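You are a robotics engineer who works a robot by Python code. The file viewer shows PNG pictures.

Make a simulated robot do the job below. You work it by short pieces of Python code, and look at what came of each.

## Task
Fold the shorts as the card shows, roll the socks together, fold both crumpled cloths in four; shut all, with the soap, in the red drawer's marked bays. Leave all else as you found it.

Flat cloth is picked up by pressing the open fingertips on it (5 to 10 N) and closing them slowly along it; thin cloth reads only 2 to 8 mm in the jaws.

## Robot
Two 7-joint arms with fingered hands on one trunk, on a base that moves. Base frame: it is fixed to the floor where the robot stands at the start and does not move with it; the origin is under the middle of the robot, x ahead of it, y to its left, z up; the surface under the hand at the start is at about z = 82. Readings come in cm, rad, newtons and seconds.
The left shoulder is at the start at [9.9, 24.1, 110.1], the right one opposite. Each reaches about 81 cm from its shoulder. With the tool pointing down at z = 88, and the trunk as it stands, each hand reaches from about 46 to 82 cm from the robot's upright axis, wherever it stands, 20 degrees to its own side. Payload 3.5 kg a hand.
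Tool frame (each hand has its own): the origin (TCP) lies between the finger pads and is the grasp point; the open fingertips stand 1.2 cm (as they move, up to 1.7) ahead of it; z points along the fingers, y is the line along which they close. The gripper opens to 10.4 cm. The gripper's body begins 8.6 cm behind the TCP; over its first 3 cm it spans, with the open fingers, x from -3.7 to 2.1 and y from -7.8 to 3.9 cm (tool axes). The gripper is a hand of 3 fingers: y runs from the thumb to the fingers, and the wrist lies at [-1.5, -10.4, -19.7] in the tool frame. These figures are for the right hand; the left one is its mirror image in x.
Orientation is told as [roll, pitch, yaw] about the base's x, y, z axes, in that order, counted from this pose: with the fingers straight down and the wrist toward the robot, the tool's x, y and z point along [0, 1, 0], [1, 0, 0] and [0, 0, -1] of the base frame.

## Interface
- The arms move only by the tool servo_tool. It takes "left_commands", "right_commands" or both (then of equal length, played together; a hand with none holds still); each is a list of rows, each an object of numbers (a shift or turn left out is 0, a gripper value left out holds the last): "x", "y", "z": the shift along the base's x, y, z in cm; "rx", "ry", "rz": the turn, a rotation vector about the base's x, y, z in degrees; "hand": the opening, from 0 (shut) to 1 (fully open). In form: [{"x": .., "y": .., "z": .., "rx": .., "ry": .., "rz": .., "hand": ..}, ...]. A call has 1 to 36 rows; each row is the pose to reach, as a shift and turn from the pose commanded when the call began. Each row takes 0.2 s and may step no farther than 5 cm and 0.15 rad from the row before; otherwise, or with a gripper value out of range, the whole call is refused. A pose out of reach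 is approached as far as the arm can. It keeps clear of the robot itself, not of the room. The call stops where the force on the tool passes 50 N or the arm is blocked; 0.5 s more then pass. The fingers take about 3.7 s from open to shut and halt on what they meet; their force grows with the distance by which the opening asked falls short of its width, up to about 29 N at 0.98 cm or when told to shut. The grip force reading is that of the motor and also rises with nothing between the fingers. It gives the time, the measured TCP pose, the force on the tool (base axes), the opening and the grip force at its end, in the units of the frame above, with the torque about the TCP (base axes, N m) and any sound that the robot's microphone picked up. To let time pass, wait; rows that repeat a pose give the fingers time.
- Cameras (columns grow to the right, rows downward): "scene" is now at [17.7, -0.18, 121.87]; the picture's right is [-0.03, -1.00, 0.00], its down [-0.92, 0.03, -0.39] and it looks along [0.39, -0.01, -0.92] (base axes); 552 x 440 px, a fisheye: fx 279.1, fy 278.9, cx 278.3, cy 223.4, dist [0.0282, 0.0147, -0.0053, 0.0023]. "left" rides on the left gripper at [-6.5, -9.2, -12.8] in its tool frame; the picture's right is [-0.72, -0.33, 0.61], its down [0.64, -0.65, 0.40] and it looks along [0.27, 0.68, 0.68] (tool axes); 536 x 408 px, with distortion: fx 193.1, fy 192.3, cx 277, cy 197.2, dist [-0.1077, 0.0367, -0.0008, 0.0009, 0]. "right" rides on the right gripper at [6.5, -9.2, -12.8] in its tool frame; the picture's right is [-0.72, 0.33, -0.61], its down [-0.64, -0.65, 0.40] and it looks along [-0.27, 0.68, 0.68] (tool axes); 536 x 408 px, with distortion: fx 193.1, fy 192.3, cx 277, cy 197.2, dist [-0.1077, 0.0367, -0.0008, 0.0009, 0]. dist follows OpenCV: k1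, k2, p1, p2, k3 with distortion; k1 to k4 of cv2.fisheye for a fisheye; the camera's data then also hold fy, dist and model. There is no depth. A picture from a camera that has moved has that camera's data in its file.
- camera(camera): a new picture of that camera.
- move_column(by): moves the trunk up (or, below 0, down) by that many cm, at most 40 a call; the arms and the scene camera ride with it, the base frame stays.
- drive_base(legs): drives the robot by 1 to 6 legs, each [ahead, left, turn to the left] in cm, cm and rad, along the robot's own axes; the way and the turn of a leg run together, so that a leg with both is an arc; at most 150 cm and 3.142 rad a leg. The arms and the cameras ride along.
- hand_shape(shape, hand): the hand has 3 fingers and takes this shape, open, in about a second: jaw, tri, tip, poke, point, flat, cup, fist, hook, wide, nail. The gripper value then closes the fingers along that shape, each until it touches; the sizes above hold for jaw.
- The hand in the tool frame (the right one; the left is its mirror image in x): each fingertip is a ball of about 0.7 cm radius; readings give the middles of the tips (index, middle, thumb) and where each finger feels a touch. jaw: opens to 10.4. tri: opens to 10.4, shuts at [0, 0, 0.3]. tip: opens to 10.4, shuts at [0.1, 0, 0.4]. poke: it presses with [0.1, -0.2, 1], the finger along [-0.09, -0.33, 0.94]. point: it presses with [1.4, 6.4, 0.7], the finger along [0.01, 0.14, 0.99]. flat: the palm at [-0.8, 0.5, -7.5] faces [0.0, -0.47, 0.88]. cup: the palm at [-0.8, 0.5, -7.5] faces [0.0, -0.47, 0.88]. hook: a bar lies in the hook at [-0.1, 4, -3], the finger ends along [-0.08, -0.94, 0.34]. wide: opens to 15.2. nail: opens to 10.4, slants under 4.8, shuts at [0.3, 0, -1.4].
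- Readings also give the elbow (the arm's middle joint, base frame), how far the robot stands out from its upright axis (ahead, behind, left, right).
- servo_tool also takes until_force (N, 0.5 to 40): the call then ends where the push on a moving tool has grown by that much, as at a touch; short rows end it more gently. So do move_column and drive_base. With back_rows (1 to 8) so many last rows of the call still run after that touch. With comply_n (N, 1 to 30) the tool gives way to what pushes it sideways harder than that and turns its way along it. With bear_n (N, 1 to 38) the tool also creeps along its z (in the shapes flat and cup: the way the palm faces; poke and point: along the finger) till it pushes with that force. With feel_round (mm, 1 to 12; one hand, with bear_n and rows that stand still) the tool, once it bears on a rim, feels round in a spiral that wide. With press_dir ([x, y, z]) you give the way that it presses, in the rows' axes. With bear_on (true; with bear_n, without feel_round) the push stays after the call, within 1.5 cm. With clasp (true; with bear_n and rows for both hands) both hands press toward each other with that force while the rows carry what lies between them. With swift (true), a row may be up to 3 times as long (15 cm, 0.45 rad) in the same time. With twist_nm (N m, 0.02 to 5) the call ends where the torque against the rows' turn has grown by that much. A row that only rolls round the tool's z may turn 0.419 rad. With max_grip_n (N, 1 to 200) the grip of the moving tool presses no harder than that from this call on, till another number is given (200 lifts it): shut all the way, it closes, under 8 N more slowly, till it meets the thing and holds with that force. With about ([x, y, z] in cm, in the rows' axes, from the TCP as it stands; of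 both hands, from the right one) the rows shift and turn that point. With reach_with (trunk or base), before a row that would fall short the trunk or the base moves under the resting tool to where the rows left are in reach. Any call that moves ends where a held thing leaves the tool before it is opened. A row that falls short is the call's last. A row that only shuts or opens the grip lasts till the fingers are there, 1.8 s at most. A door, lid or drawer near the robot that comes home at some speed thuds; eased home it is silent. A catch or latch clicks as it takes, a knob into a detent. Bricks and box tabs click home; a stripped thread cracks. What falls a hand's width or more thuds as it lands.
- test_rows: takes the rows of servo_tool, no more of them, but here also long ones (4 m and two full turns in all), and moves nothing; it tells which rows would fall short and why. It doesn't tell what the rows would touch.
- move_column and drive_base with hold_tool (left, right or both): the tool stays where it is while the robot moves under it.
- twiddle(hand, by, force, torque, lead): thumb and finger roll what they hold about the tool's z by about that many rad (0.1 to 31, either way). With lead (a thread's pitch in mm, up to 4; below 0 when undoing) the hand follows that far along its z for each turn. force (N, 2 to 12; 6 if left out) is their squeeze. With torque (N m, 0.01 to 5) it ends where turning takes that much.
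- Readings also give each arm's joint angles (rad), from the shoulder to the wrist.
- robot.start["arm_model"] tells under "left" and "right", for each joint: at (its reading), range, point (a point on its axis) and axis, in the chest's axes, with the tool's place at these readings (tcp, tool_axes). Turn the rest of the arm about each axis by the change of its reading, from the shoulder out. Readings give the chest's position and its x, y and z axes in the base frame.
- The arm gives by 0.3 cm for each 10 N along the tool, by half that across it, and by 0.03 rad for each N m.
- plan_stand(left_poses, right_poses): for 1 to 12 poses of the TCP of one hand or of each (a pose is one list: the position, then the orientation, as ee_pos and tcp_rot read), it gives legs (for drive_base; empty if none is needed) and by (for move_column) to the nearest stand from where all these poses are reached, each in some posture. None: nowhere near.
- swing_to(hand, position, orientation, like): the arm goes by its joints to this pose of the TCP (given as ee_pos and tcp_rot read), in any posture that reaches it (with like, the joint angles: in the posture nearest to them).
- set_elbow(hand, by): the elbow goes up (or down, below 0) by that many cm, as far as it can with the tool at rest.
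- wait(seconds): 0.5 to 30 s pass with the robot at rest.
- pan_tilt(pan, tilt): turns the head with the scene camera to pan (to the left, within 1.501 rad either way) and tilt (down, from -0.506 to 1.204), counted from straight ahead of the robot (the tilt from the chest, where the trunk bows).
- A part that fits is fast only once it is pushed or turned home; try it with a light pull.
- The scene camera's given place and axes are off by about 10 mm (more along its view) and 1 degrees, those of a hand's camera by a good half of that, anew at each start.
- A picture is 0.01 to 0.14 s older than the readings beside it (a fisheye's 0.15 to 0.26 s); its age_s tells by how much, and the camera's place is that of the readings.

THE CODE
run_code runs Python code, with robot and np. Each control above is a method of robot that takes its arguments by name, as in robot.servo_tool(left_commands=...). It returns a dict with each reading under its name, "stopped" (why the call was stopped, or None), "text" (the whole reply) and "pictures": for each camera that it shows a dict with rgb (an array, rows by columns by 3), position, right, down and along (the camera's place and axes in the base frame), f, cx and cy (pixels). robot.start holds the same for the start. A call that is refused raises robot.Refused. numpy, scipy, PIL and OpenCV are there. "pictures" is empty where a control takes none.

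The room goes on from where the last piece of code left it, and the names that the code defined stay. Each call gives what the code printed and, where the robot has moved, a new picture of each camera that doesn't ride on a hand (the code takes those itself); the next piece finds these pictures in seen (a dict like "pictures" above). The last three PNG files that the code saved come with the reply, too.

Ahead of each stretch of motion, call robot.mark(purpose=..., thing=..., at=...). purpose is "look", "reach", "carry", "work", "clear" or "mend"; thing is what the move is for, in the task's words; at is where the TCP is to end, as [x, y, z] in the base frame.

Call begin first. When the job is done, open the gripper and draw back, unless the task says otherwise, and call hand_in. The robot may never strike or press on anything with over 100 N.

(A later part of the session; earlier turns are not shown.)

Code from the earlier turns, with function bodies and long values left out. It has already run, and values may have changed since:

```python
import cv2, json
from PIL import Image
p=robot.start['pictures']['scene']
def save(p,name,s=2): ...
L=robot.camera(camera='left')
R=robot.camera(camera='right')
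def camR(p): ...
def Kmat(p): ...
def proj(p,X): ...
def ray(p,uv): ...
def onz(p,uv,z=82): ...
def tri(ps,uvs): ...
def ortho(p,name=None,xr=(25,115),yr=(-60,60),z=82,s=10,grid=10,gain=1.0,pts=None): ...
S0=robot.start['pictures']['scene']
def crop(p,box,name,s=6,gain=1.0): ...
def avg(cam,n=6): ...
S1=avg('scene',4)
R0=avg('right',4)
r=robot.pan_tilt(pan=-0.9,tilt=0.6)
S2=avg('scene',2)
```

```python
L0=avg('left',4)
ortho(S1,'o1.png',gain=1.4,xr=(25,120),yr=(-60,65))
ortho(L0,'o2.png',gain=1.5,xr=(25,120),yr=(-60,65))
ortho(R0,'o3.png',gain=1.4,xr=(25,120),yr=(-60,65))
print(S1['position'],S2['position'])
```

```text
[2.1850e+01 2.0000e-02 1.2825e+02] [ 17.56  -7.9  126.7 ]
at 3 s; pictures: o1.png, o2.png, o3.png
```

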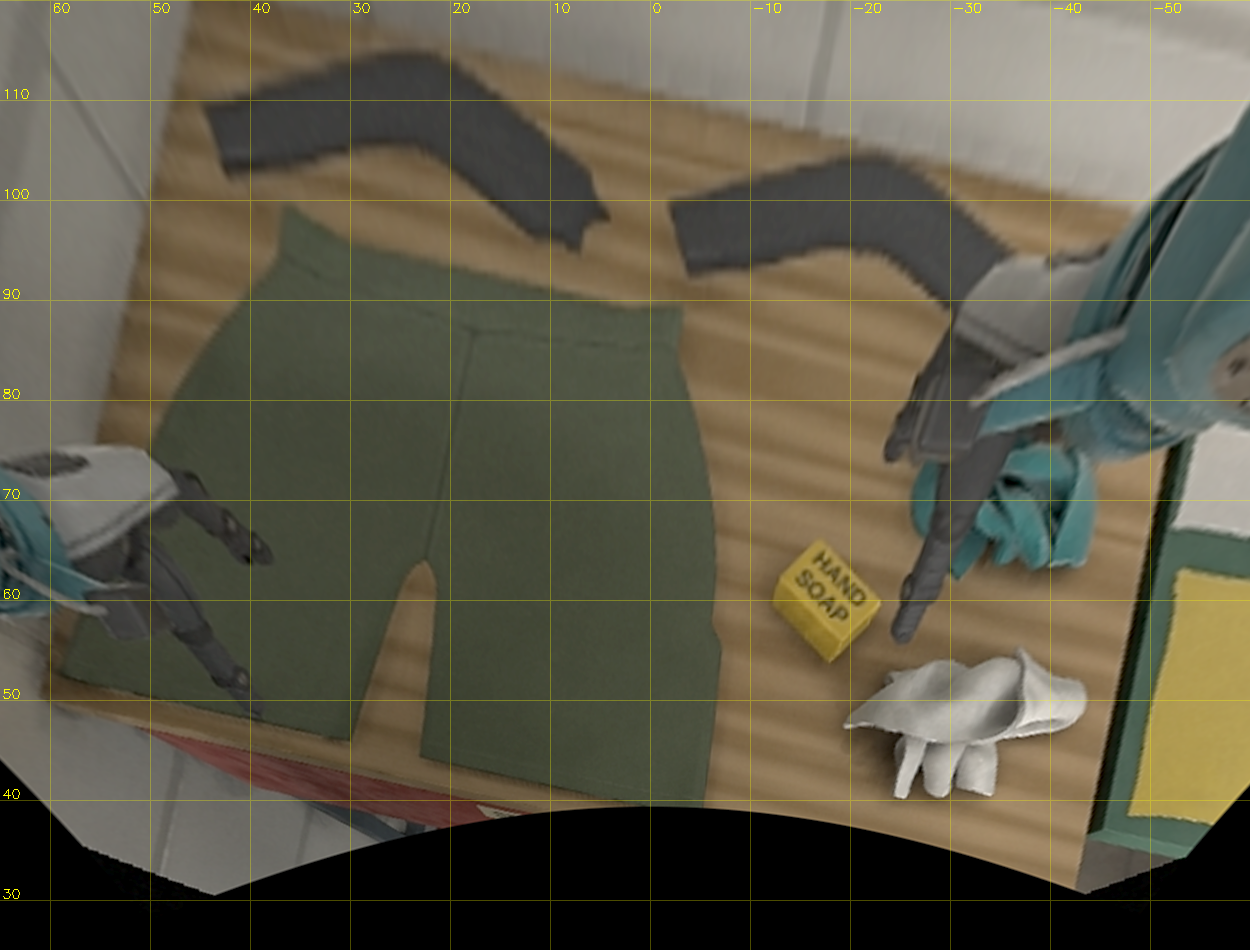

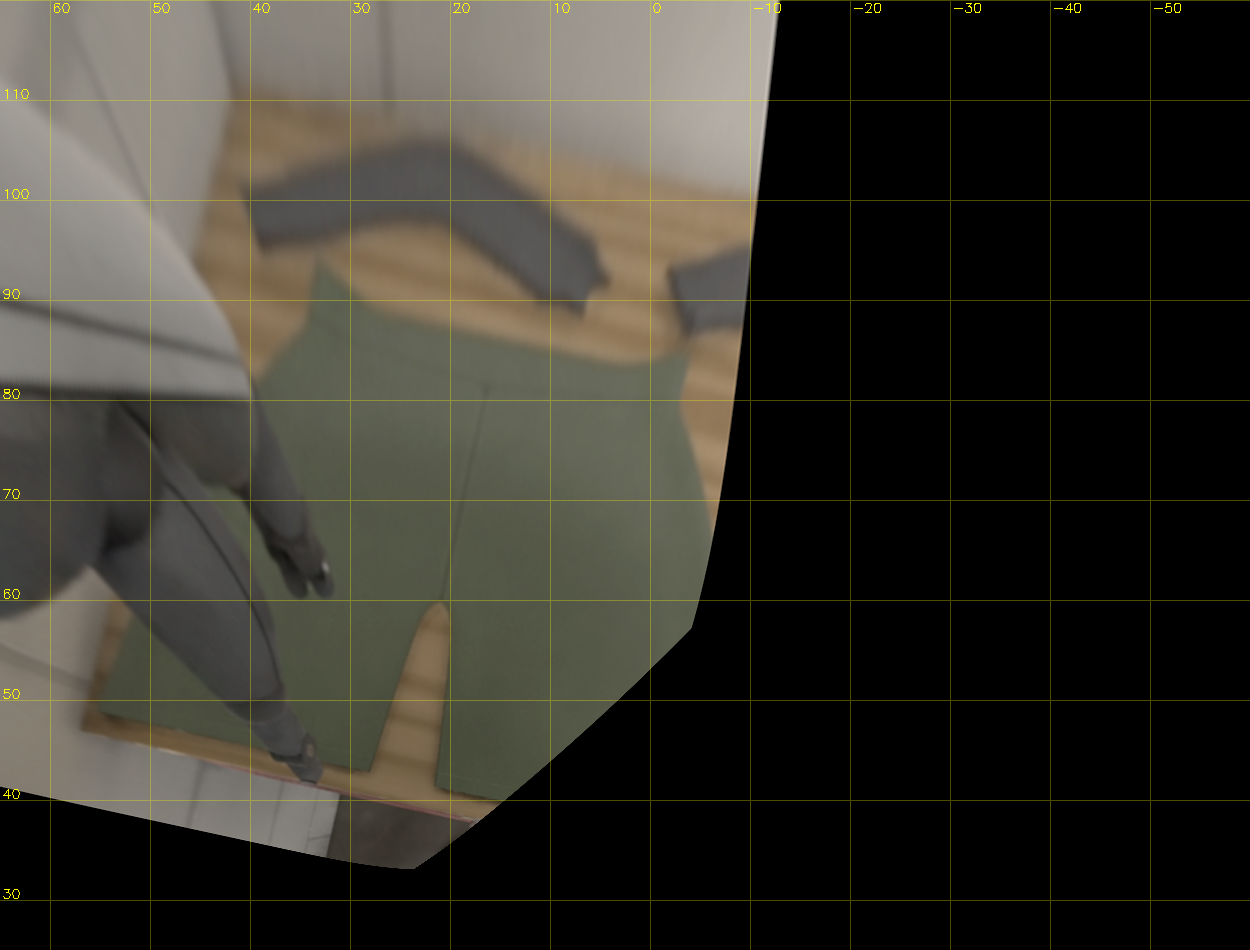

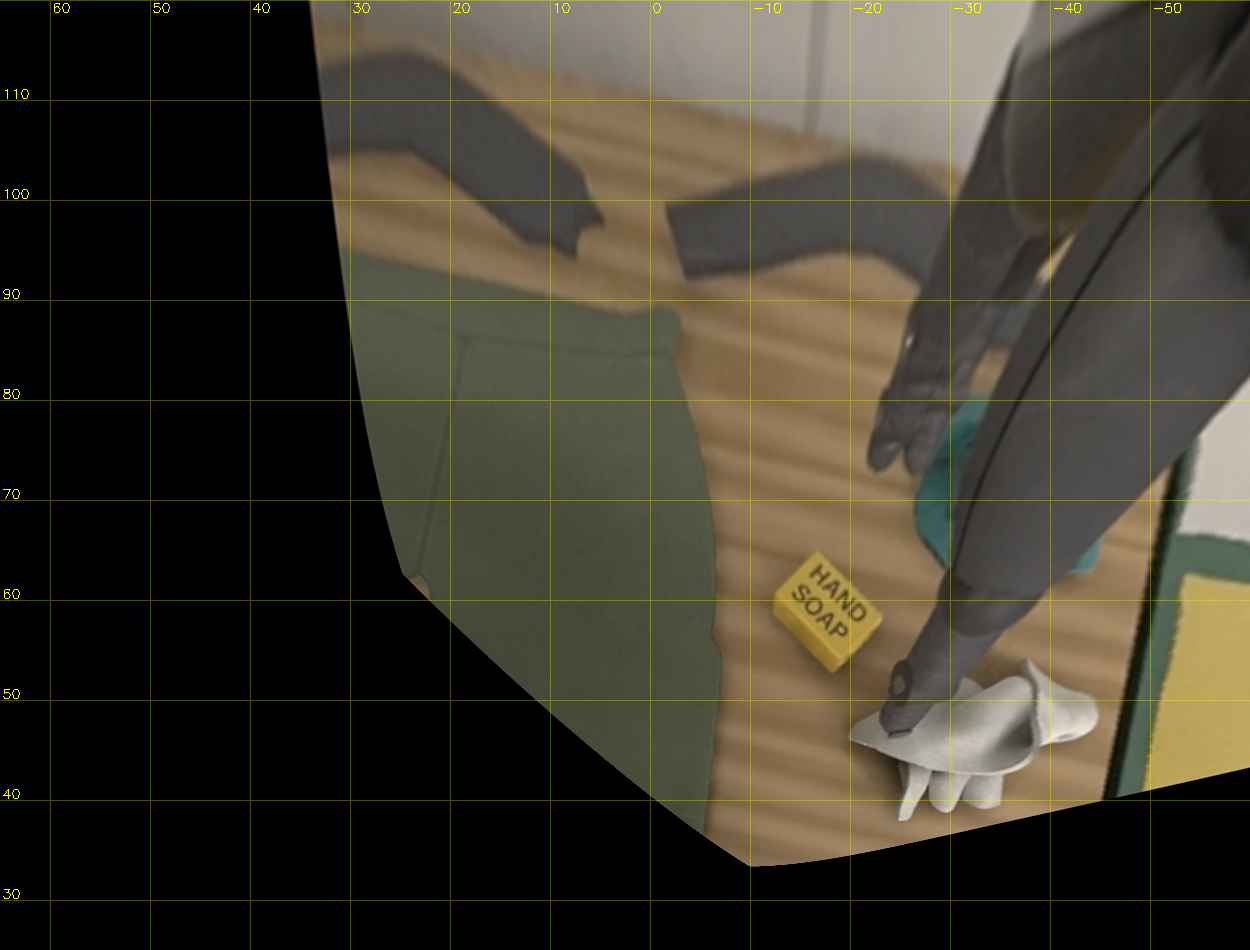

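```python
from scipy.spatial.transform import Rotation as Rot
from scipy.optimize import least_squares
def o2px(p,uv,x1,y1,s=10,z=82): return proj(p,[x1-uv[1]/s,y1-uv[0]/s,z])[0]
F={'A':[(260,180),(286,204),(319,256),None],'B':[(641,279),(682,308),None,(679,311)],'C':[(392,528),(426,561),(441,600),(419,574)],
'D':[(319,698),(351,741),(371,771),None],'E':[(386,715),(420,757),(436,788),None],'F':[(44,637),(62,675),(101,712),None],
'G':[(629,184),(669,202),(667,269),(666,207)],'H':[(647,251),(688,276),(685,338),(686,280)],'I':[(187,93),(203,106),(240,187),None],
'J':[(205,161),(227,179),(261,250),None],'K':[(571,197),(611,218),(610,282),(605,224)],'L':[(441,309),(473,331),(487,385),(465,339)],
'M':[(774,500),(820,540),None,(818,551)],'N':[(833,563),(881,602),None,(883,622)],'O':[(796,687),(844,727),None,(848,736)],'Q':[(677,610),(721,650),None,(722,657)]}
pics=[S0,S1,L0,R0,S2]; cams=['scene','scene','left','right','scene']
obs=[]
for k,v in F.items():
    for i,uv in enumerate(v):
        if uv is not None: obs.append((k,i,o2px(pics[i],uv,115 if i==0 else 120,60 if i==0 else 65)))
for k,uv in {'B':(188,813),'G':(151,768),'H':(183,791),'K':(103,803),'O':(597,994),'M':(413,867),'Q':(375,1025)}.items(): obs.append((k,4,np.array(uv)/3-1/3))
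for k,i,uv in [('R',0,(930,616)),('R',4,(507,1249)),('T',0,(1505,768)),('T',4,(1045,934))]: obs.append((k,i,np.array(uv)/3-1/3))
names=sorted(set(o[0] for o in obs)); flat=[n for n in names if n not in 'MNOABK']
def corr(p,e):
    q=dict(p); R=camR(p); q['position']=np.array(p['position'])+R.T@e[:3]
    R2=Rot.from_rotvec(e[3:]).as_matrix()@R; q['right'],q['down'],q['along']=R2; return q
ci={'scene':0,'left':1,'right':2}
# fingertips as seen
def toolR(rpy): return Rot.from_euler('xyz',rpy).as_matrix()@np.array([[0,1,0],[1,0,0],[0,0,-1.]]).T
st=robot.start
tipL=np.array(st['left_ee_pos'])+np.array(st['left_fingertips'])@toolR(st['left_tcp_rot']).T
tipR=np.array(st['right_ee_pos'])+np.array(st['right_fingertips'])@toolR(st['right_tcp_rot']).T
def draw(p,X,name,s=3,box=None,gain=1.5):
    im=cv2.resize(p['rgb'],None,fx=s,fy=s,interpolation=cv2.INTER_CUBIC); im=(255*(im/255.)**(1/gain)).astype(np.uint8)
    for uv in proj(p,X):
        if abs(uv[0])<2000: cv2.circle(im,(int((uv[0]+.5)*s),int((uv[1]+.5)*s)),3,(255,0,0),-1)
    if box: im=im[box[1]*s:box[3]*s,box[0]*s:box[2]*s]
    if name: Image.fromarray(im).save(name)
    return im
def resid(x):
    E=x[:18].reshape(3,6); zt=x[18]; P=x[19:].reshape(-1,3); r=[]
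    pc=[corr(p,E[ci[c]]) for p,c in zip(pics,cams)]
    for k,i,uv in obs: r+=list((proj(pc[i],P[names.index(k)])[0]-uv)/0.7)
    for n in flat: r.append((P[names.index(n)][2]-zt)/0.15)
    r+=list(E[0,:3]/np.array([.6,.6,1.0]))+list(E[0,3:]/0.012)
    for j in (1,2): r+=list(E[j,:3]/0.4)+list(E[j,3:]/0.007)
    r.append((zt-82.2)/0.6)
    return np.array(r)
P0=[onz(pics[[o for o in obs if o[0]==n][0][1]],[o for o in obs if o[0]==n][0][2])[0] for n in names]
sol=least_squares(resid,np.r_[np.zeros(18),82,np.ravel(P0)],loss='soft_l1')
E=sol.x[:18].reshape(3,6); print(np.round(E[:,:3],2),np.round(np.degrees(E[:,3:]),2),sol.x[18],np.sqrt(np.mean(sol.fun**2)))
for n,q in zip(names,sol.x[19:].reshape(-1,3)): print(n,np.round(q,1))
a=draw(corr(S0,E[0]),np.r_[tipL,tipR],None,s=6)
Image.fromarray(np.hstack([a[60*6:180*6,40*6:140*6],a[20*6:140*6,350*6:450*6]])).save('t1.png')
a=draw(corr(L0,E[1]),tipL,None,s=4,box=(230,150,360,340)); b=draw(corr(R0,E[2]),tipR,None,s=4,box=(210,150,340,340))
Image.fromarray(np.hstack([a,b])).save('t2.png')
```

```text
[[ 0.43  1.27 -1.45]
 [-0.9  -0.22 -0.18]
 [-0.27  0.55  0.22]] [[-0.21  0.23  0.94]
 [-0.02  0.62  0.71]
 [ 0.18 -0.15  0.43]] 82.15358518664003 0.6778390835821256
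A [92.6 33.8 84.2]
B [86.8 -3.5 82.2]
C [61.4 21.5 82.1]
D [43.5 28.5 82.2]
E [41.9 21.8 82.2]
F [49.3 56.5 82.2]
G [97.3 -2.1 82.1]
H [90.2 -4.1 82.1]
I [105.4  43.4  82.2]
J [98.3 41.1 82.2]
K [96.2  3.8 81.8]
L [83.9 17.  82.2]
M [ 61.9 -16.5  84.6]
N [ 55.3 -22.   85.3]
O [ 46.  -20.3  81.5]
Q [53.5 -7.7 82.1]
R [36.5 -5.8 82.2]
T [ 26.3 -42.4  82.2]
at 3 s; pictures: t1.png, t2.png
```

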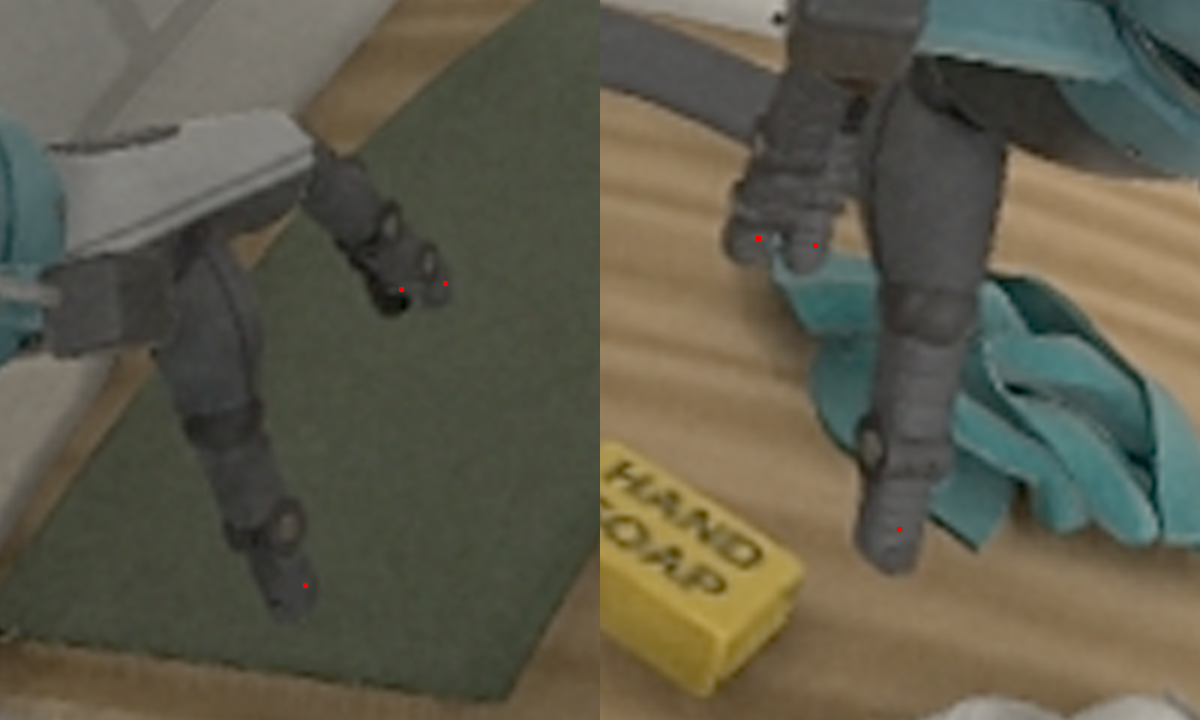

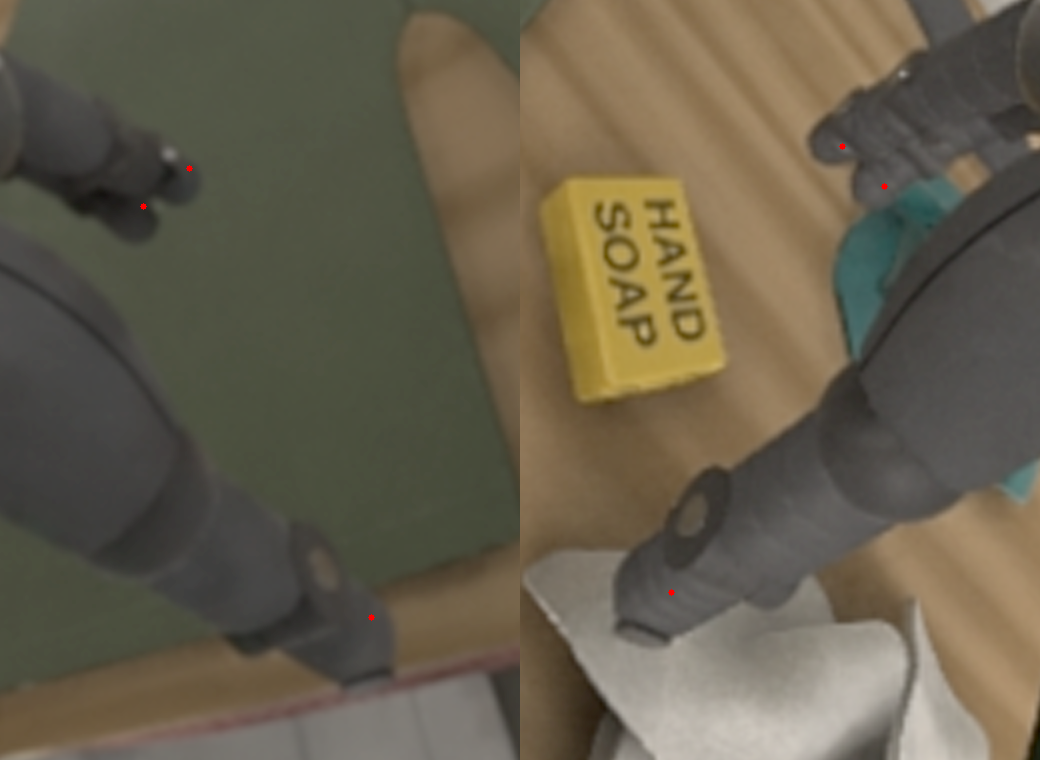

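```python
known=[]
for X,uv in zip(tipL,[(435,286),(392,296),(291,596)]): known.append((0,X,np.array(uv)/6-.5+[40,60]))
for X,uv in zip(tipR,[(146,243),(207,250),(288,545)]): known.append((0,X,np.array(uv)/6-.5+[350,20]))
for X,uv in zip(tipL,[(180,184),(135,220),(362,645)]): known.append((2,X,np.array(uv)/4-.5+[230,150]))
for X,uv in zip(tipR,[(312,143),(357,185),(132,603)]): known.append((3,X,np.array(uv)/4-.5+[210,150]))
def resid2(x):
    E=x[:18].reshape(3,6); r=list(resid(x))
    for i,X,uv in known: r+=list((proj(corr(pics[i],E[ci[cams[i]]]),X)[0]-uv)/0.9)
    return np.array(r)
sol=least_squares(resid2,sol.x,loss='soft_l1')
E=sol.x[:18].reshape(3,6); print(np.round(E[:,:3],2),np.round(np.degrees(E[:,3:]),2),sol.x[18],np.sqrt(np.mean(sol.fun**2)))
PT=dict(zip(names,sol.x[19:].reshape(-1,3)))
for n,q in PT.items(): print(n,np.round(q,1))
print(np.round(sol.fun[-24:],1))
S0c=corr(S0,E[0]); S1c=corr(S1,E[0]); S2c=corr(S2,E[0])
# table edges in S0
fe=onz(S0c,np.array([(88,518),(400,566),(930,651),(1200,708),(1505,768)])/3-1/3,82); print(np.round(fe,1))
re=onz(S0c,np.array([(1505,768),(1450,450),(1352,155)])/3-1/3,82); print(np.round(re,1), np.degrees(np.arctan2(*(re[2]-re[0])[[1,0]])))
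be=onz(S1c,np.array([(509,660),(900,702),(1250,741)])/3-1/3,82); print(np.round(be,1), np.degrees(np.arctan2(*(be[0]-be[2])[[0,1]])))
le=onz(S1c,np.array([(509,660),(380,757),(80,1035)])/3-1/3,82); print(np.round(le,1), np.degrees(np.arctan2(*(le[0]-le[2])[[1,0]])))
```

```text
[[ 0.63  1.1  -1.41]
 [-0.62 -0.56  0.04]
 [-0.    0.58  0.57]] [[-0.24  0.12  0.87]
 [-0.08  0.87  0.57]
 [ 0.21 -0.21  0.38]] 82.02491829641778 0.716604970516393
A [93.1 33.6 84.2]
B [87.3 -3.9 82.1]
C [61.8 21.3 82. ]
D [43.8 28.3 82.1]
E [42.2 21.5 82.1]
F [49.7 56.4 82. ]
G [97.8 -2.5 81.9]
H [90.7 -4.5 81.9]
I [106.1  43.2  82. ]
J [98.9 40.9 82.1]
K [96.7  3.4 81.7]
L [84.4 16.7 82.1]
M [ 62.3 -16.9  84.4]
N [ 55.5 -22.3  85.2]
O [ 46.4 -20.7  81.1]
Q [53.9 -8.1 82. ]
R [36.7 -6.2 82.1]
T [ 26.4 -42.9  82. ]
[ 0.   0.7 -0.1 -0.   0.7 -0.5  0.6 -0.3 -0.2 -0.3  0.1 -2.   0.7 -0.6
  0.4 -0.   0.  -0.3  0.2  0.3 -0.3  0.  -0.1 -0.6]
[[ 47.6  57.7  82. ]
 [ 41.   25.5  82. ]
 [ 34.7  -6.3  82. ]
 [ 31.1 -21.3  82. ]
 [ 26.5 -42.9  82. ]]
[[ 26.5 -42.9  82. ]
 [ 51.3 -48.1  82. ]
 [ 92.6 -56.8  82. ]] -11.844778809007757
[[118.   44.1  82. ]
 [107.9  -7.9  82. ]
 [ 98.9 -49.   82. ]] 11.59609905987143
[[118.   44.1  82. ]
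 [ 92.   50.5  82. ]
 [ 48.   58.1  82. ]] -11.27312536953212
at 3 s; pictures: none, as the robot has not moved
```

```python
TA=np.radians(-11.8); RT=Rot.from_euler('z',TA).as_matrix()
def W(p): return np.asarray(p,float)@RT.T      # table frame -> base frame
def T(p): return np.asarray(p,float)@RT        # base -> table
def tcam(p):
    q=dict(p)
    for k in ('position','right','down','along'): q[k]=T(p[k])
    return q
def shot(cam='scene',n=3): return tcam(corr(avg(cam,n),E[ci[cam]]))   # corrected, table frame
for n,q in PT.items(): print(n,np.round(T(q),1),end='; ')
AM=robot.start['arm_model']
def fk(side,q):
    m=AM[side]; R=np.eye(3); t=np.zeros(3); pts=[]; axs=[]
    for i in range(7):
        a=np.array(m['axis'][i]); a=a/np.linalg.norm(a); p=np.array(m['point'][i])
        pts.append(R@p+t); axs.append(R@a)
        Ri=Rot.from_rotvec(a*(q[i]-m['at'][i])).as_matrix()
        t=R@(p-Ri@p)+t; R=R@Ri
    return R@np.array(m['tcp'])+t, R@np.array(m['tool_axes']).T, np.array(pts), np.array(axs)
def ik(side,pc,Rc,q0,it=80):
    q=np.array(q0,float); lo,hi=np.array(AM[side]['range']).T
    for k in range(it):
        p,R,pts,axs=fk(side,q)
        e=np.r_[pc-p,20*Rot.from_matrix(Rc@R.T).as_rotvec()]
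        if np.linalg.norm(e)<0.05: break
        J=np.vstack([np.cross(axs,p-pts).T,20*axs.T])
        w=np.ones(7)
        for _ in range(2):
            dq=w*((J*w).T@np.linalg.solve((J*w)@(J*w).T+4*np.eye(6),e))
            w=np.where(((q+dq<lo+.03)&(dq<0))|((q+dq>hi-.03)&(dq>0)),0.02,w)
        dq*=min(1,0.3/np.abs(dq).max()); q=np.clip(q+dq,lo+.02,hi-.02)
    return q,np.linalg.norm(e),pts
print()
for s in ('left','right'):
    P=np.array(AM[s]['point']); print(np.linalg.norm(P[3]-P[1]),np.linalg.norm(P[5]-P[3]),np.linalg.norm(np.array(AM[s]['tcp'])-P[5]))
for x in (70,78,82,86,90,95,100):
    print(x,robot.plan_stand(right_poses=[[x,-20,82.5,0,0,0]]))
for x in (45,40,35,30):
    print(x,robot.plan_stand(left_poses=[[x,20,82.5,0,0,0]]))
print(robot.test_rows(right_commands=[{'x':36,'y':-3,'z':-15.5}])['text'])
ortho(tcam(S1c),'o1.png',xr=(25,115),yr=(-45,75),gain=1.4,z=82.1)
ortho(tcam(S0c),'o0.png',xr=(25,115),yr=(-45,75),gain=1.4,z=82.1)
```

```text
A [84.2 51.9 84.2]; B [86.2 14.  82.1]; C [56.1 33.4 82. ]; D [37.1 36.6 82.1]; E [36.9 29.7 82.1]; F [37.1 65.4 82. ]; G [96.3 17.6 81.9]; H [89.7 14.1 81.9]; I [95.1 64.  82. ]; J [88.5 60.3 82.1]; K [94.  23.1 81.7]; L [79.2 33.6 82.1]; M [64.4 -3.8 84.4]; N [ 58.9 -10.5  85.2]; O [ 49.7 -10.8  81.1]; Q [54.4  3.1 82. ]; R [37.2  1.4 82.1]; T [ 34.6 -36.6  82. ]; 
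30.29975082405794 27.987111319319826 22.36496590652443
30.298938925315518 27.981581442084362 22.368739347580586
70 {'stopped': None, 'text': 'legs: []\nby: -10.0', 'legs': [], 'by': -10.0, 'pictures': {}}
78 {'stopped': None, 'text': 'legs: [[7.5, 0.0, 0.0]]\nby: -10.0', 'legs': [[7.5, 0.0, 0.0]], 'by': -10.0, 'pictures': {}}
82 {'stopped': None, 'text': 'legs: [[15.0, 0.0, 0.0]]\nby: 0.0', 'legs': [[15.0, 0.0, 0.0]], 'by': 0.0, 'pictures': {}}
86 {'stopped': None, 'text': 'legs: [[15.0, 0.0, 0.0], [0.0, 0.0, 0.262]]\nby: 0.0', 'legs': [[15.0, 0.0, 0.0], [0.0, 0.0, 0.262]], 'by': 0.0, 'pictures': {}}
90 {'stopped': None, 'text': 'legs: [[15.0, 7.5, 0.0], [0.0, 0.0, 0.524]]\nby: 0.0', 'legs': [[15.0, 7.5, 0.0], [0.0, 0.0, 0.524]], 'by': 0.0, 'pictures': {}}
95 {'stopped': None, 'text': 'legs: [[15.0, -7.5, 0.0], [0.0, 0.0, 1.047]]\nby: 0.0', 'legs': [[15.0, -7.5, 0.0], [0.0, 0.0, 1.047]], 'by': 0.0, 'pictures': {}}
100 {'stopped': None, 'text': 'legs: [[15.0, -15.0, 0.0], [0.0, 0.0, 1.047]]\nby: 0.0', 'legs': [[15.0, -15.0, 0.0], [0.0, 0.0, 1.047]], 'by': 0.0, 'pictures': {}}
45 {'stopped': None, 'text': 'legs: []\nby: 0.0', 'legs': [], 'by': 0.0, 'pictures': {}}
40 {'stopped': None, 'text': 'legs: []\nby: 10.0', 'legs': [], 'by': 10.0, 'pictures': {}}
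35 {'stopped': None, 'text': 'legs: []\nby: 10.0', 'legs': [], 'by': 10.0, 'pictures': {}}
30 {'stopped': None, 'text': 'legs: []\nby: 20.0', 'legs': [], 'by': 20.0, 'pictures': {}}
right hand would fall short: row 1 (row 1: the arm is stretched; short by 7.9 cm and 0.0 rad; no clear posture reaches the last pose from here; it does with the base 10.0 cm ahead and 0.0 to the left and the trunk moved by -15.0; with reach_with the robot looks for a place from which the rows are in reach)
right fingertips at the last pose, as now bent (base frame): [[91.3, -19.8, 82.3], [91.4, -21.5, 82.2], [79.6, -20.5, 82.4]]
at 3 s; pictures: scene, o1.png, o0.png
```

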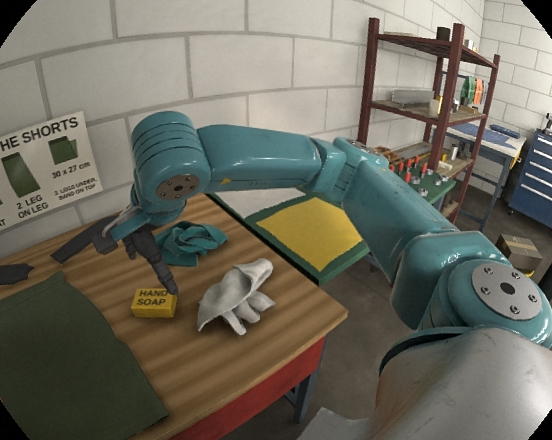

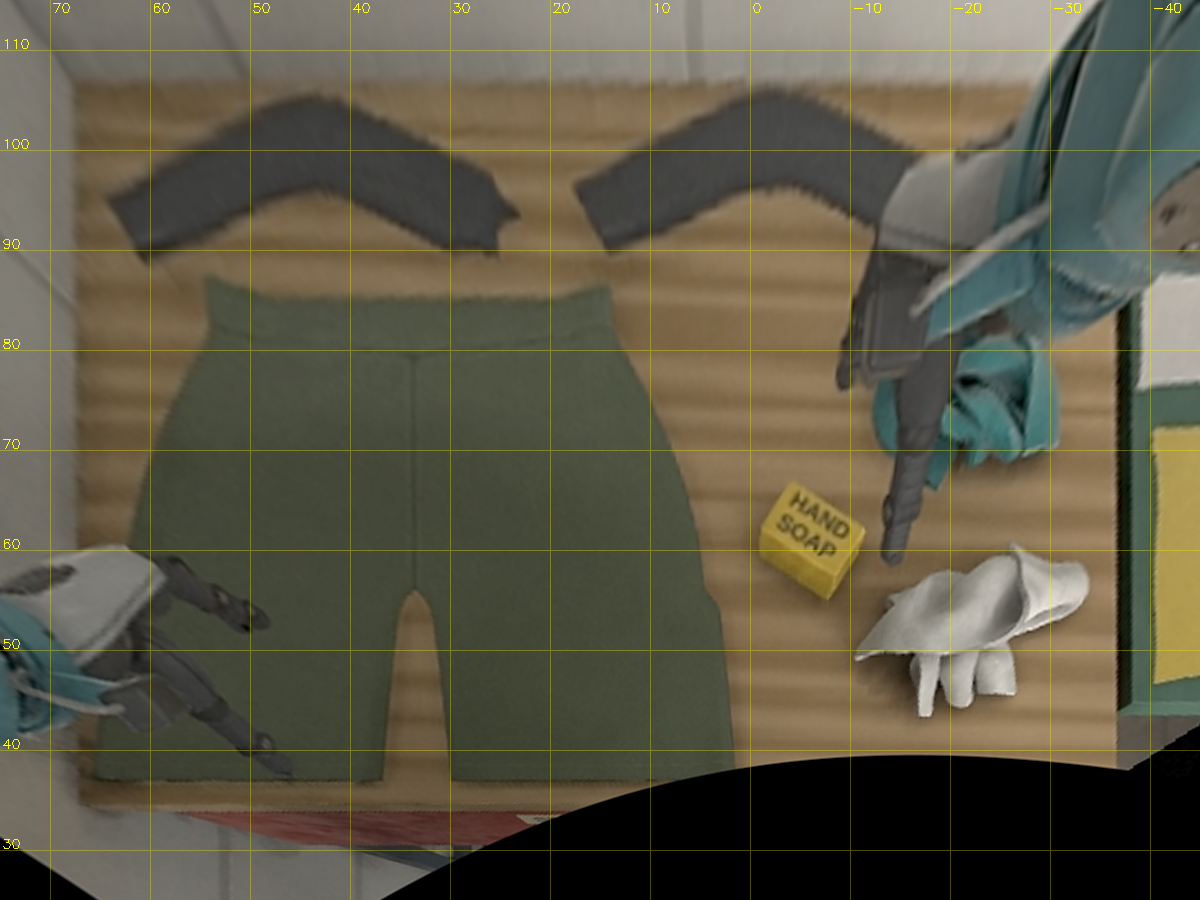

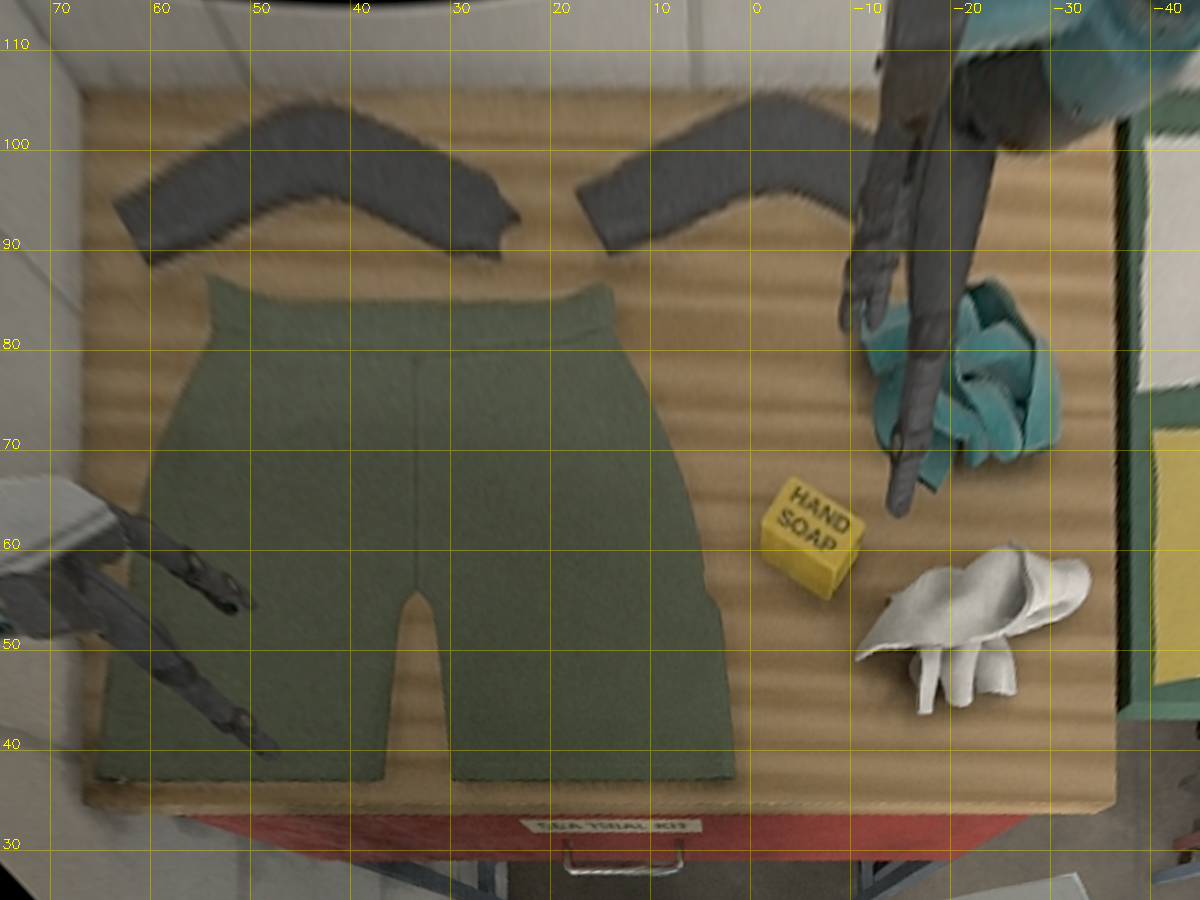

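```python
for x in (105,110,120,135):
    print(x,robot.plan_stand(right_poses=[[x,-20,82.5,0,0,0]])['text'].replace('\n',' '))
def wp(u,v,z,yaw=0,pitch=0,roll=0):
    R=RT@Rot.from_euler('xyz',np.radians([roll,pitch,yaw])).as_matrix()
    return list(map(float,np.r_[W([u,v,z]),Rot.from_matrix(R).as_euler('xyz')]))
for yl in (0,-45,-90,45):
  for yr in (0,45):
    r=robot.plan_stand(left_poses=[wp(39.5,3.5,83,yl),wp(39.5,10,110,yl),wp(39.5,50,84,yl)],right_poses=[wp(82,16,83,yr),wp(82,12,100,yr),wp(82,38,84,yr)])
    print(yl,yr,r['text'].replace('\n',' '))
print(robot.plan_stand(right_poses=[wp(39.5,3.5,83,90),wp(39.5,10,110,90),wp(39.5,40,84,90)],left_poses=[wp(82,16,83,0),wp(82,12,100,0),wp(82,28,84,0)])['text'])
```

```text
105 legs: [[15.0, -15.0, 0.0], [0.0, 0.0, 1.047]] by: 0.0
110 legs: None by: None
120 legs: None by: None
135 legs: None by: None
0 0 legs: [[22.5, 22.5, 0.0], [0.0, 0.0, 1.571]] by: 10.0
0 45 legs: [[22.5, 22.5, 0.0], [0.0, 0.0, 1.571]] by: 10.0
-45 0 legs: None by: None
-45 45 legs: None by: None
-90 0 legs: None by: None
-90 45 legs: None by: None
45 0 legs: None by: None
45 45 legs: None by: None
legs: [[22.5, 37.5, 0.0], [0.0, 0.0, -1.047]]
by: 10.0
at 3 s; pictures: scene
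```

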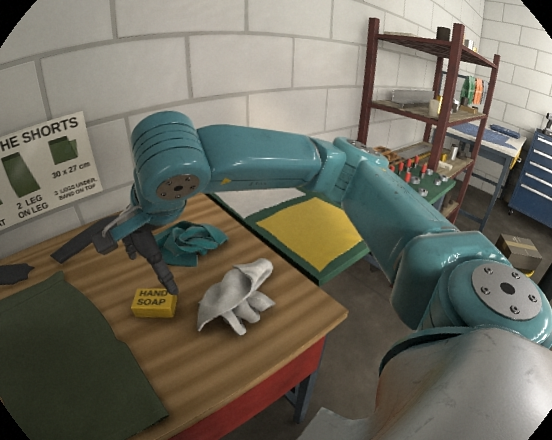

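```python
S0t=tcam(S0c); S1t=tcam(S1c); S2t=tcam(S2c)
print('feet',onz(S0t,np.array([(1100,890),(478,772),(1565,890)])/3-1/3,0).round(1), onz(S2t,np.array([(898,1262)])/3-1/3,0).round(1))
crop(S0,(60,170,552,320),'c1.png',3,gain=1.8)
def ps(left=None,right=None):
    kw={}
    if left: kw['left_poses']=left
    if right: kw['right_poses']=right
    r=robot.plan_stand(**kw)
    if r['legs'] is None: return None
    x,y,h=robot_xyh
    for a,l,t in r['legs']:
        x+=a*np.cos(h)-l*np.sin(h); y+=a*np.sin(h)+l*np.cos(h); h+=t
    return np.r_[T([x,y,0])[:2],np.degrees(h-TA),r['by']].round(1)
robot_xyh=(0,0,0)
for v in (-60,-45,-30,-15,0,15,30,45,60):
    for u in (96,102):
        print(u,v,ps(right=[wp(u,v,83,0)]),ps(left=[wp(u,v,83,0)]))
```

```text
feet [[  40.2  -33.7   -0. ]
 [  39.5   65.2   -0. ]
 [  50.3 -129.9    0. ]] [[ 38.7 -34.5   0. ]]
96 -60 [ 19.6 -57.2  26.8 -10. ] [ 28.5 -63.  -18.2   0. ]
102 -60 [ 19.6 -57.2  41.8 -10. ] [ 19.6 -57.2 -48.2 -10. ]
96 -45 [ 17.8 -11.6  41.8   0. ] [ 28.5 -63.   -3.2   0. ]
102 -45 [ 19.6 -57.2  71.8 -10. ] [ 28.5 -63.  -18.2   0. ]
96 -30 [ 17.8 -11.6  41.8   0. ] [ 17.8 -11.6 -78.2   0. ]
102 -30 [ 17.8 -11.6  41.8   0. ] [ 28.5 -63.  -18.2   0. ]
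96 -15 [16.2 -4.3 41.8  0. ] [ 17.8 -11.6 -48.2   0. ]
102 -15 [ 17.8 -11.6  71.8   0. ] [ 17.8 -11.6 -48.2   0. ]
96 0 [14.7  3.1 71.8  0. ] [ 16.2  -4.3 -48.2   0. ]
102 0 [ 17.8 -11.6  71.8   0. ] [ 17.8 -11.6 -48.2   0. ]
96 15 [14.7  3.1 71.8  0. ] [ 16.2  -4.3 -48.2   0. ]
102 15 [ 13.1  10.4  71.8 -10. ] [ 16.2  -4.3 -48.2   0. ]
96 30 [15.9 34.  41.8  0. ] [ 15.9  34.  -48.2   0. ]
102 30 [17.4 26.6 71.8  0. ] [ 17.4  26.6 -78.2   0. ]
96 45 [17.4 26.6 71.8  0. ] [ 15.9  34.  -48.2   0. ]
102 45 [17.4 26.6 71.8  0. ] [ 15.9  34.  -48.2   0. ]
96 60 [14.4 41.3 71.8  0. ] [ 14.4  41.3 -48.2   0. ]
102 60 [14.4 41.3 71.8  0. ] [ 15.9  34.  -48.2   0. ]
at 3 s; pictures: scene, c1.png
```

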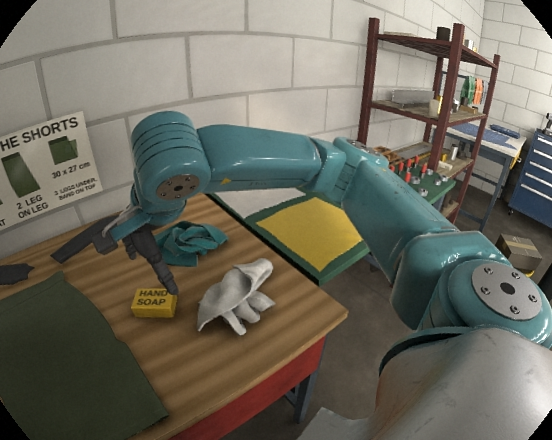

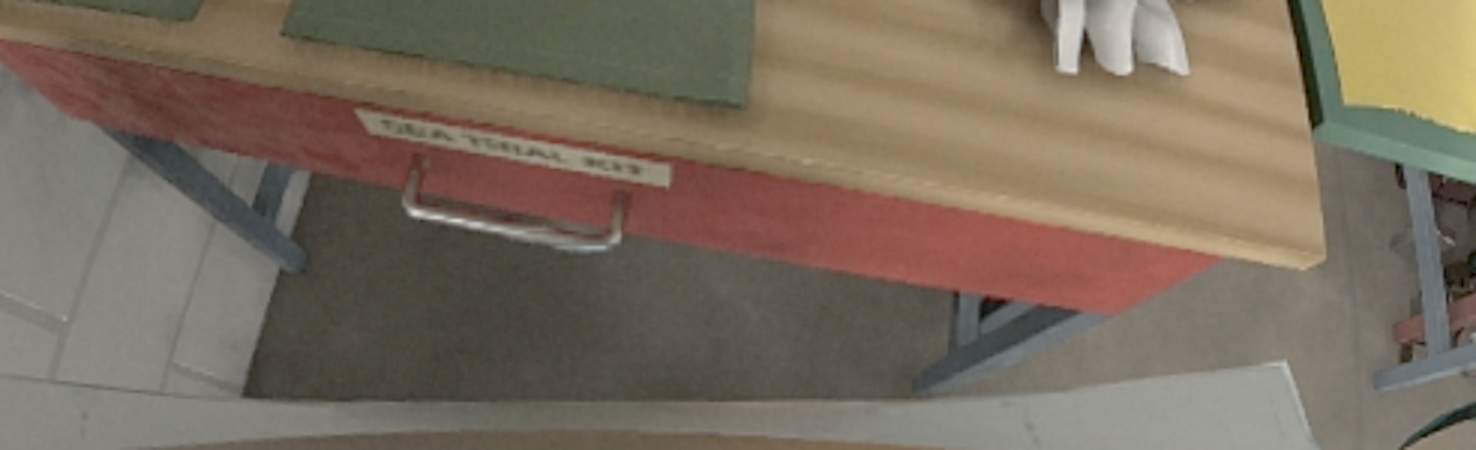

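```python
from scipy.spatial.transform import Slerp
from scipy.interpolate import PchipInterpolator
R00=np.array([[0,1,0],[1,0,0],[0,0,-1.]]).T
def ori(yaw=0,pitch=0,roll=0):
    # table frame. yaw: fingers side points to yaw (0=+u). pitch>0: fingertips lean toward the fingers' side (forward). roll>0: tips lean to the hand's left
    return Rot.from_euler('z',yaw,degrees=True).as_matrix()@Rot.from_euler('y',-pitch,degrees=True).as_matrix()@Rot.from_euler('x',roll,degrees=True).as_matrix()@R00
LAST=dict(r) if 'left_ee_pos' in r else dict(robot.start)
LAST=dict(robot.start)
def pose(side): return T(LAST[side+'_ee_pos']), RT.T@toolR(LAST[side+'_tcp_rot'])
def stand():
    x,y,h=LAST['robot x, y, heading']; return np.r_[T([x,y,0])[:2],np.degrees(h-TA)]
def row(p0,Rm0,p,Rm,hand=None):
    d=W(np.asarray(p,float)-p0); rv=np.degrees(W(Rot.from_matrix(Rm@Rm0.T).as_rotvec()))
    o=dict(x=float(d[0]),y=float(d[1]),z=float(d[2]),rx=float(rv[0]),ry=float(rv[1]),rz=float(rv[2]))
    if hand is not None: o['hand']=float(np.clip(hand,0,1))
    return o
def asif(st,p,Rm):
    c=stand(); Rz=Rot.from_euler('z',c[2]-st[2],degrees=True).as_matrix()
    return Rz@(np.asarray(p,float)-[st[0],st[1],0])+[c[0],c[1],0], Rz@Rm
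def dry(seq,dz=0):
    # seq: list of (stand, left pose or None, right pose or None)
    kw={}
    for j,s in ((1,'left'),(2,'right')):
        if seq[0][j] is None: continue
        p0,Rm0=pose(s); rows=[]
        for e in seq:
            p,Rm=asif(e[0] if e[0] is not None else stand(),e[j][0],e[j][1]); rows.append(row(p0,Rm0,p-[0,0,dz],Rm))
        kw[s+'_commands']=rows
    try: t=robot.test_rows(**kw)['text']
    except robot.Refused as ex: return 'REF '+str(ex)
    return ' | '.join(l for l in t.split('\n') if 'fingertips' not in l)
for th,u0,v0,v1 in [(60,11,-16,14),(70,12,-17,10),(80,12,-17,8),(50,10,-16,16)]:
  for yl,yr in [(90,90),(45,60),(0,45),(0,0)]:
    a=(u0,v0,th); b=(u0,v1,th)
    seq=[(a,((39.5,4,92),ori(yl)),((82,16.5,92),ori(yr))),(a,((39.5,4,82.7),ori(yl)),((82,16.5,82.7),ori(yr))),(a,((39.5,2,96),ori(yl)),((82,13,94),ori(yr))),
         (a,((39.5,10,104),ori(yl)),((82,14,98),ori(yr))),(b,((39.5,10+v1-v0,104),ori(yl)),((82,14+v1-v0,98),ori(yr))),(b,((39.5,52,83.5),ori(yl)),((82,40,83.5),ori(yr)))]
    print(th,yl,yr,dry(seq)[:330])
```

```text
60 90 90 left hand would fall short: row 1, 2, 3, 4 (row 1: joint 2 at its end (1 is at the shoulder); short by 3.4 cm and 0.035 rad; another posture of the arm reaches the last pose; with reach_with the robot looks for a place from which the rows are in reach) | right hand would fall short: row 1, 2, 3, 4, 5, 6 (row 1: joint 7 at its en
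60 45 60 left hand would fall short: row 1, 2, 3 (row 1: joint 4 at its end (1 is at the shoulder); short by 34.4 cm and 0.175 rad; another posture of the arm reaches the last pose; with reach_with the robot looks for a place from which the rows are in reach)
60 0 45 left hand would fall short: row 1, 2, 3 (row 1: joint 4 at its end (1 is at the shoulder); short by 30.8 cm and 0.681 rad; another posture of the arm reaches the last pose; with reach_with the robot looks for a place from which the rows are in reach)
60 0 0 left hand would fall short: row 1, 2, 3 (row 1: joint 4 at its end (1 is at the shoulder); short by 30.8 cm and 0.681 rad; another posture of the arm reaches the last pose; with reach_with the robot looks for a place from which the rows are in reach)
70 90 90 left hand would fall short: row 1, 2, 3, 4, 5 (row 1: joint 4, 6 at its end (1 is at the shoulder); short by 40.2 cm and 0.279 rad; another posture of the arm reaches the last pose; with reach_with the robot looks for a place from which the rows are in reach) | right hand would fall short: row 1, 2, 3, 4, 5, 6 (row 1: joint 7 at
70 45 60 left hand would fall short: row 1, 2, 3, 4 (row 1: joint 4 at its end (1 is at the shoulder); short by 40.2 cm and 0.332 rad; another posture of the arm reaches the last pose; with reach_with the robot looks for a place from which the rows are in reach)
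70 0 45 left hand would fall short: row 1, 2, 3, 4 (row 1: joint 4 at its end (1 is at the shoulder); short by 37.8 cm and 0.873 rad; another posture of the arm reaches the last pose; with reach_with the robot looks for a place from which the rows are in reach)
70 0 0 left hand would fall short: row 1, 2, 3, 4 (row 1: joint 4 at its end (1 is at the shoulder); short by 37.8 cm and 0.873 rad; another posture of the arm reaches the last pose; with reach_with the robot looks for a place from which the rows are in reach)
80 90 90 left hand would fall short: row 1, 2, 3, 4, 5, 6 (row 1: joint 4 at its end (1 is at the shoulder); short by 47.0 cm and 0.157 rad; no clear posture reaches the last pose from here; it does with the base 0.0 cm ahead and -10.0 to the left; it does with the tool turned by [-0.157, -0.209, 0.0] rad about the base axes; with reach_
80 45 60 left hand would fall short: row 1, 2, 3, 4 (row 1: joint 4 at its end (1 is at the shoulder); short by 47.0 cm and 0.489 rad; another posture of the arm reaches the last pose; with reach_with the robot looks for a place from which the rows are in reach)
80 0 45 left hand would fall short: row 1, 2, 3, 4 (row 1: joint 4 at its end (1 is at the shoulder); short by 45.3 cm and 1.1 rad; another posture of the arm reaches the last pose; with reach_with the robot looks for a place from which the rows are in reach)
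80 0 0 left hand would fall short: row 1, 2, 3, 4 (row 1: joint 4 at its end (1 is at the shoulder); short by 45.3 cm and 1.1 rad; another posture of the arm reaches the last pose; with reach_with the robot looks for a place from which the rows are in reach)
50 90 90 left hand would fall short: row 3 (row 3: joint 2, 6 at its end (1 is at the shoulder); short by 2.3 cm and 0.0 rad; another posture of the arm reaches the last pose; with reach_with the robot looks for a place from which the rows are in reach) | right hand would fall short: row 1, 2, 3, 4, 5, 6 (row 1: joint 7 at its end (1 is 
50 45 60 left hand would fall short: row 2, 3 (row 2: the arm would meet the robot's body; short by 4.5 cm and 0.0 rad; another posture of the arm reaches the last pose; with reach_with the robot looks for a place from which the rows are in reach)
50 0 45 left hand would fall short: row 2, 3 (row 2: the arm would meet the robot's body; short by 8.3 cm and 0.0 rad; another posture of the arm reaches the last pose; with reach_with the robot looks for a place from which the rows are in reach)
50 0 0 left hand would fall short: row 2, 3 (row 2: the arm would meet the robot's body; short by 8.3 cm and 0.0 rad; another posture of the arm reaches the last pose; with reach_with the robot looks for a place from which the rows are in reach)
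at 3 s; pictures: scene
```

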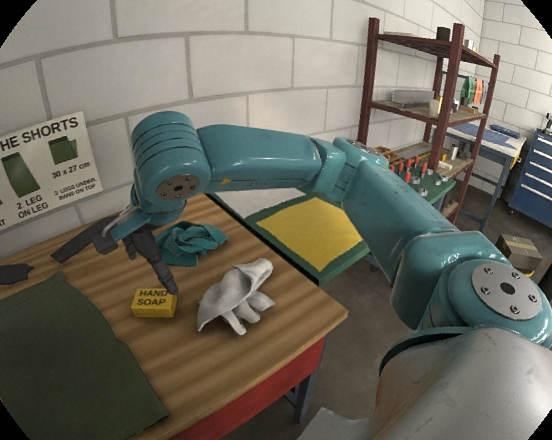

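```python
for s in ('left','right'):
    p,Rm,pts,axs=fk(s,np.zeros(7)); print(s,p.round(2)); print(Rm.round(3)); print(np.c_[pts.round(2),axs.round(3)])
```

```text
left [ -1.52  22.54 -80.04]
[[ 0.     0.799 -0.602]
 [ 1.    -0.    -0.   ]
 [ 0.    -0.602 -0.799]]
[[  2.    17.35   0.     0.    -1.     0.  ]
 [  2.    24.05   0.     1.     0.     0.  ]
 [  2.    24.05  -9.05   0.     0.     1.  ]
 [  4.88  24.05 -30.16  -0.    -1.     0.  ]
 [  2.01  24.05 -39.07  -0.     0.     1.  ]
 [  2.01  24.05 -58.    -0.    -1.     0.  ]
 [  2.    24.05 -63.5   -0.     0.     1.  ]]
right [ -1.52 -22.54 -80.03]
[[ 0.     0.799 -0.602]
 [ 1.    -0.    -0.   ]
 [-0.    -0.602 -0.799]]
[[  2.   -17.35   0.     0.    -1.     0.  ]
 [  2.   -24.05   0.    -1.     0.    -0.  ]
 [  2.   -24.05  -9.05   0.    -0.    -1.  ]
 [  4.88 -24.05 -30.16  -0.    -1.     0.  ]
 [  2.01 -24.05 -39.07   0.    -0.    -1.  ]
 [  2.01 -24.05 -58.    -0.    -1.     0.  ]
 [  2.01 -24.05 -63.5   -0.    -0.    -1.  ]]
at 3 s; pictures: none, as the robot has not moved
```

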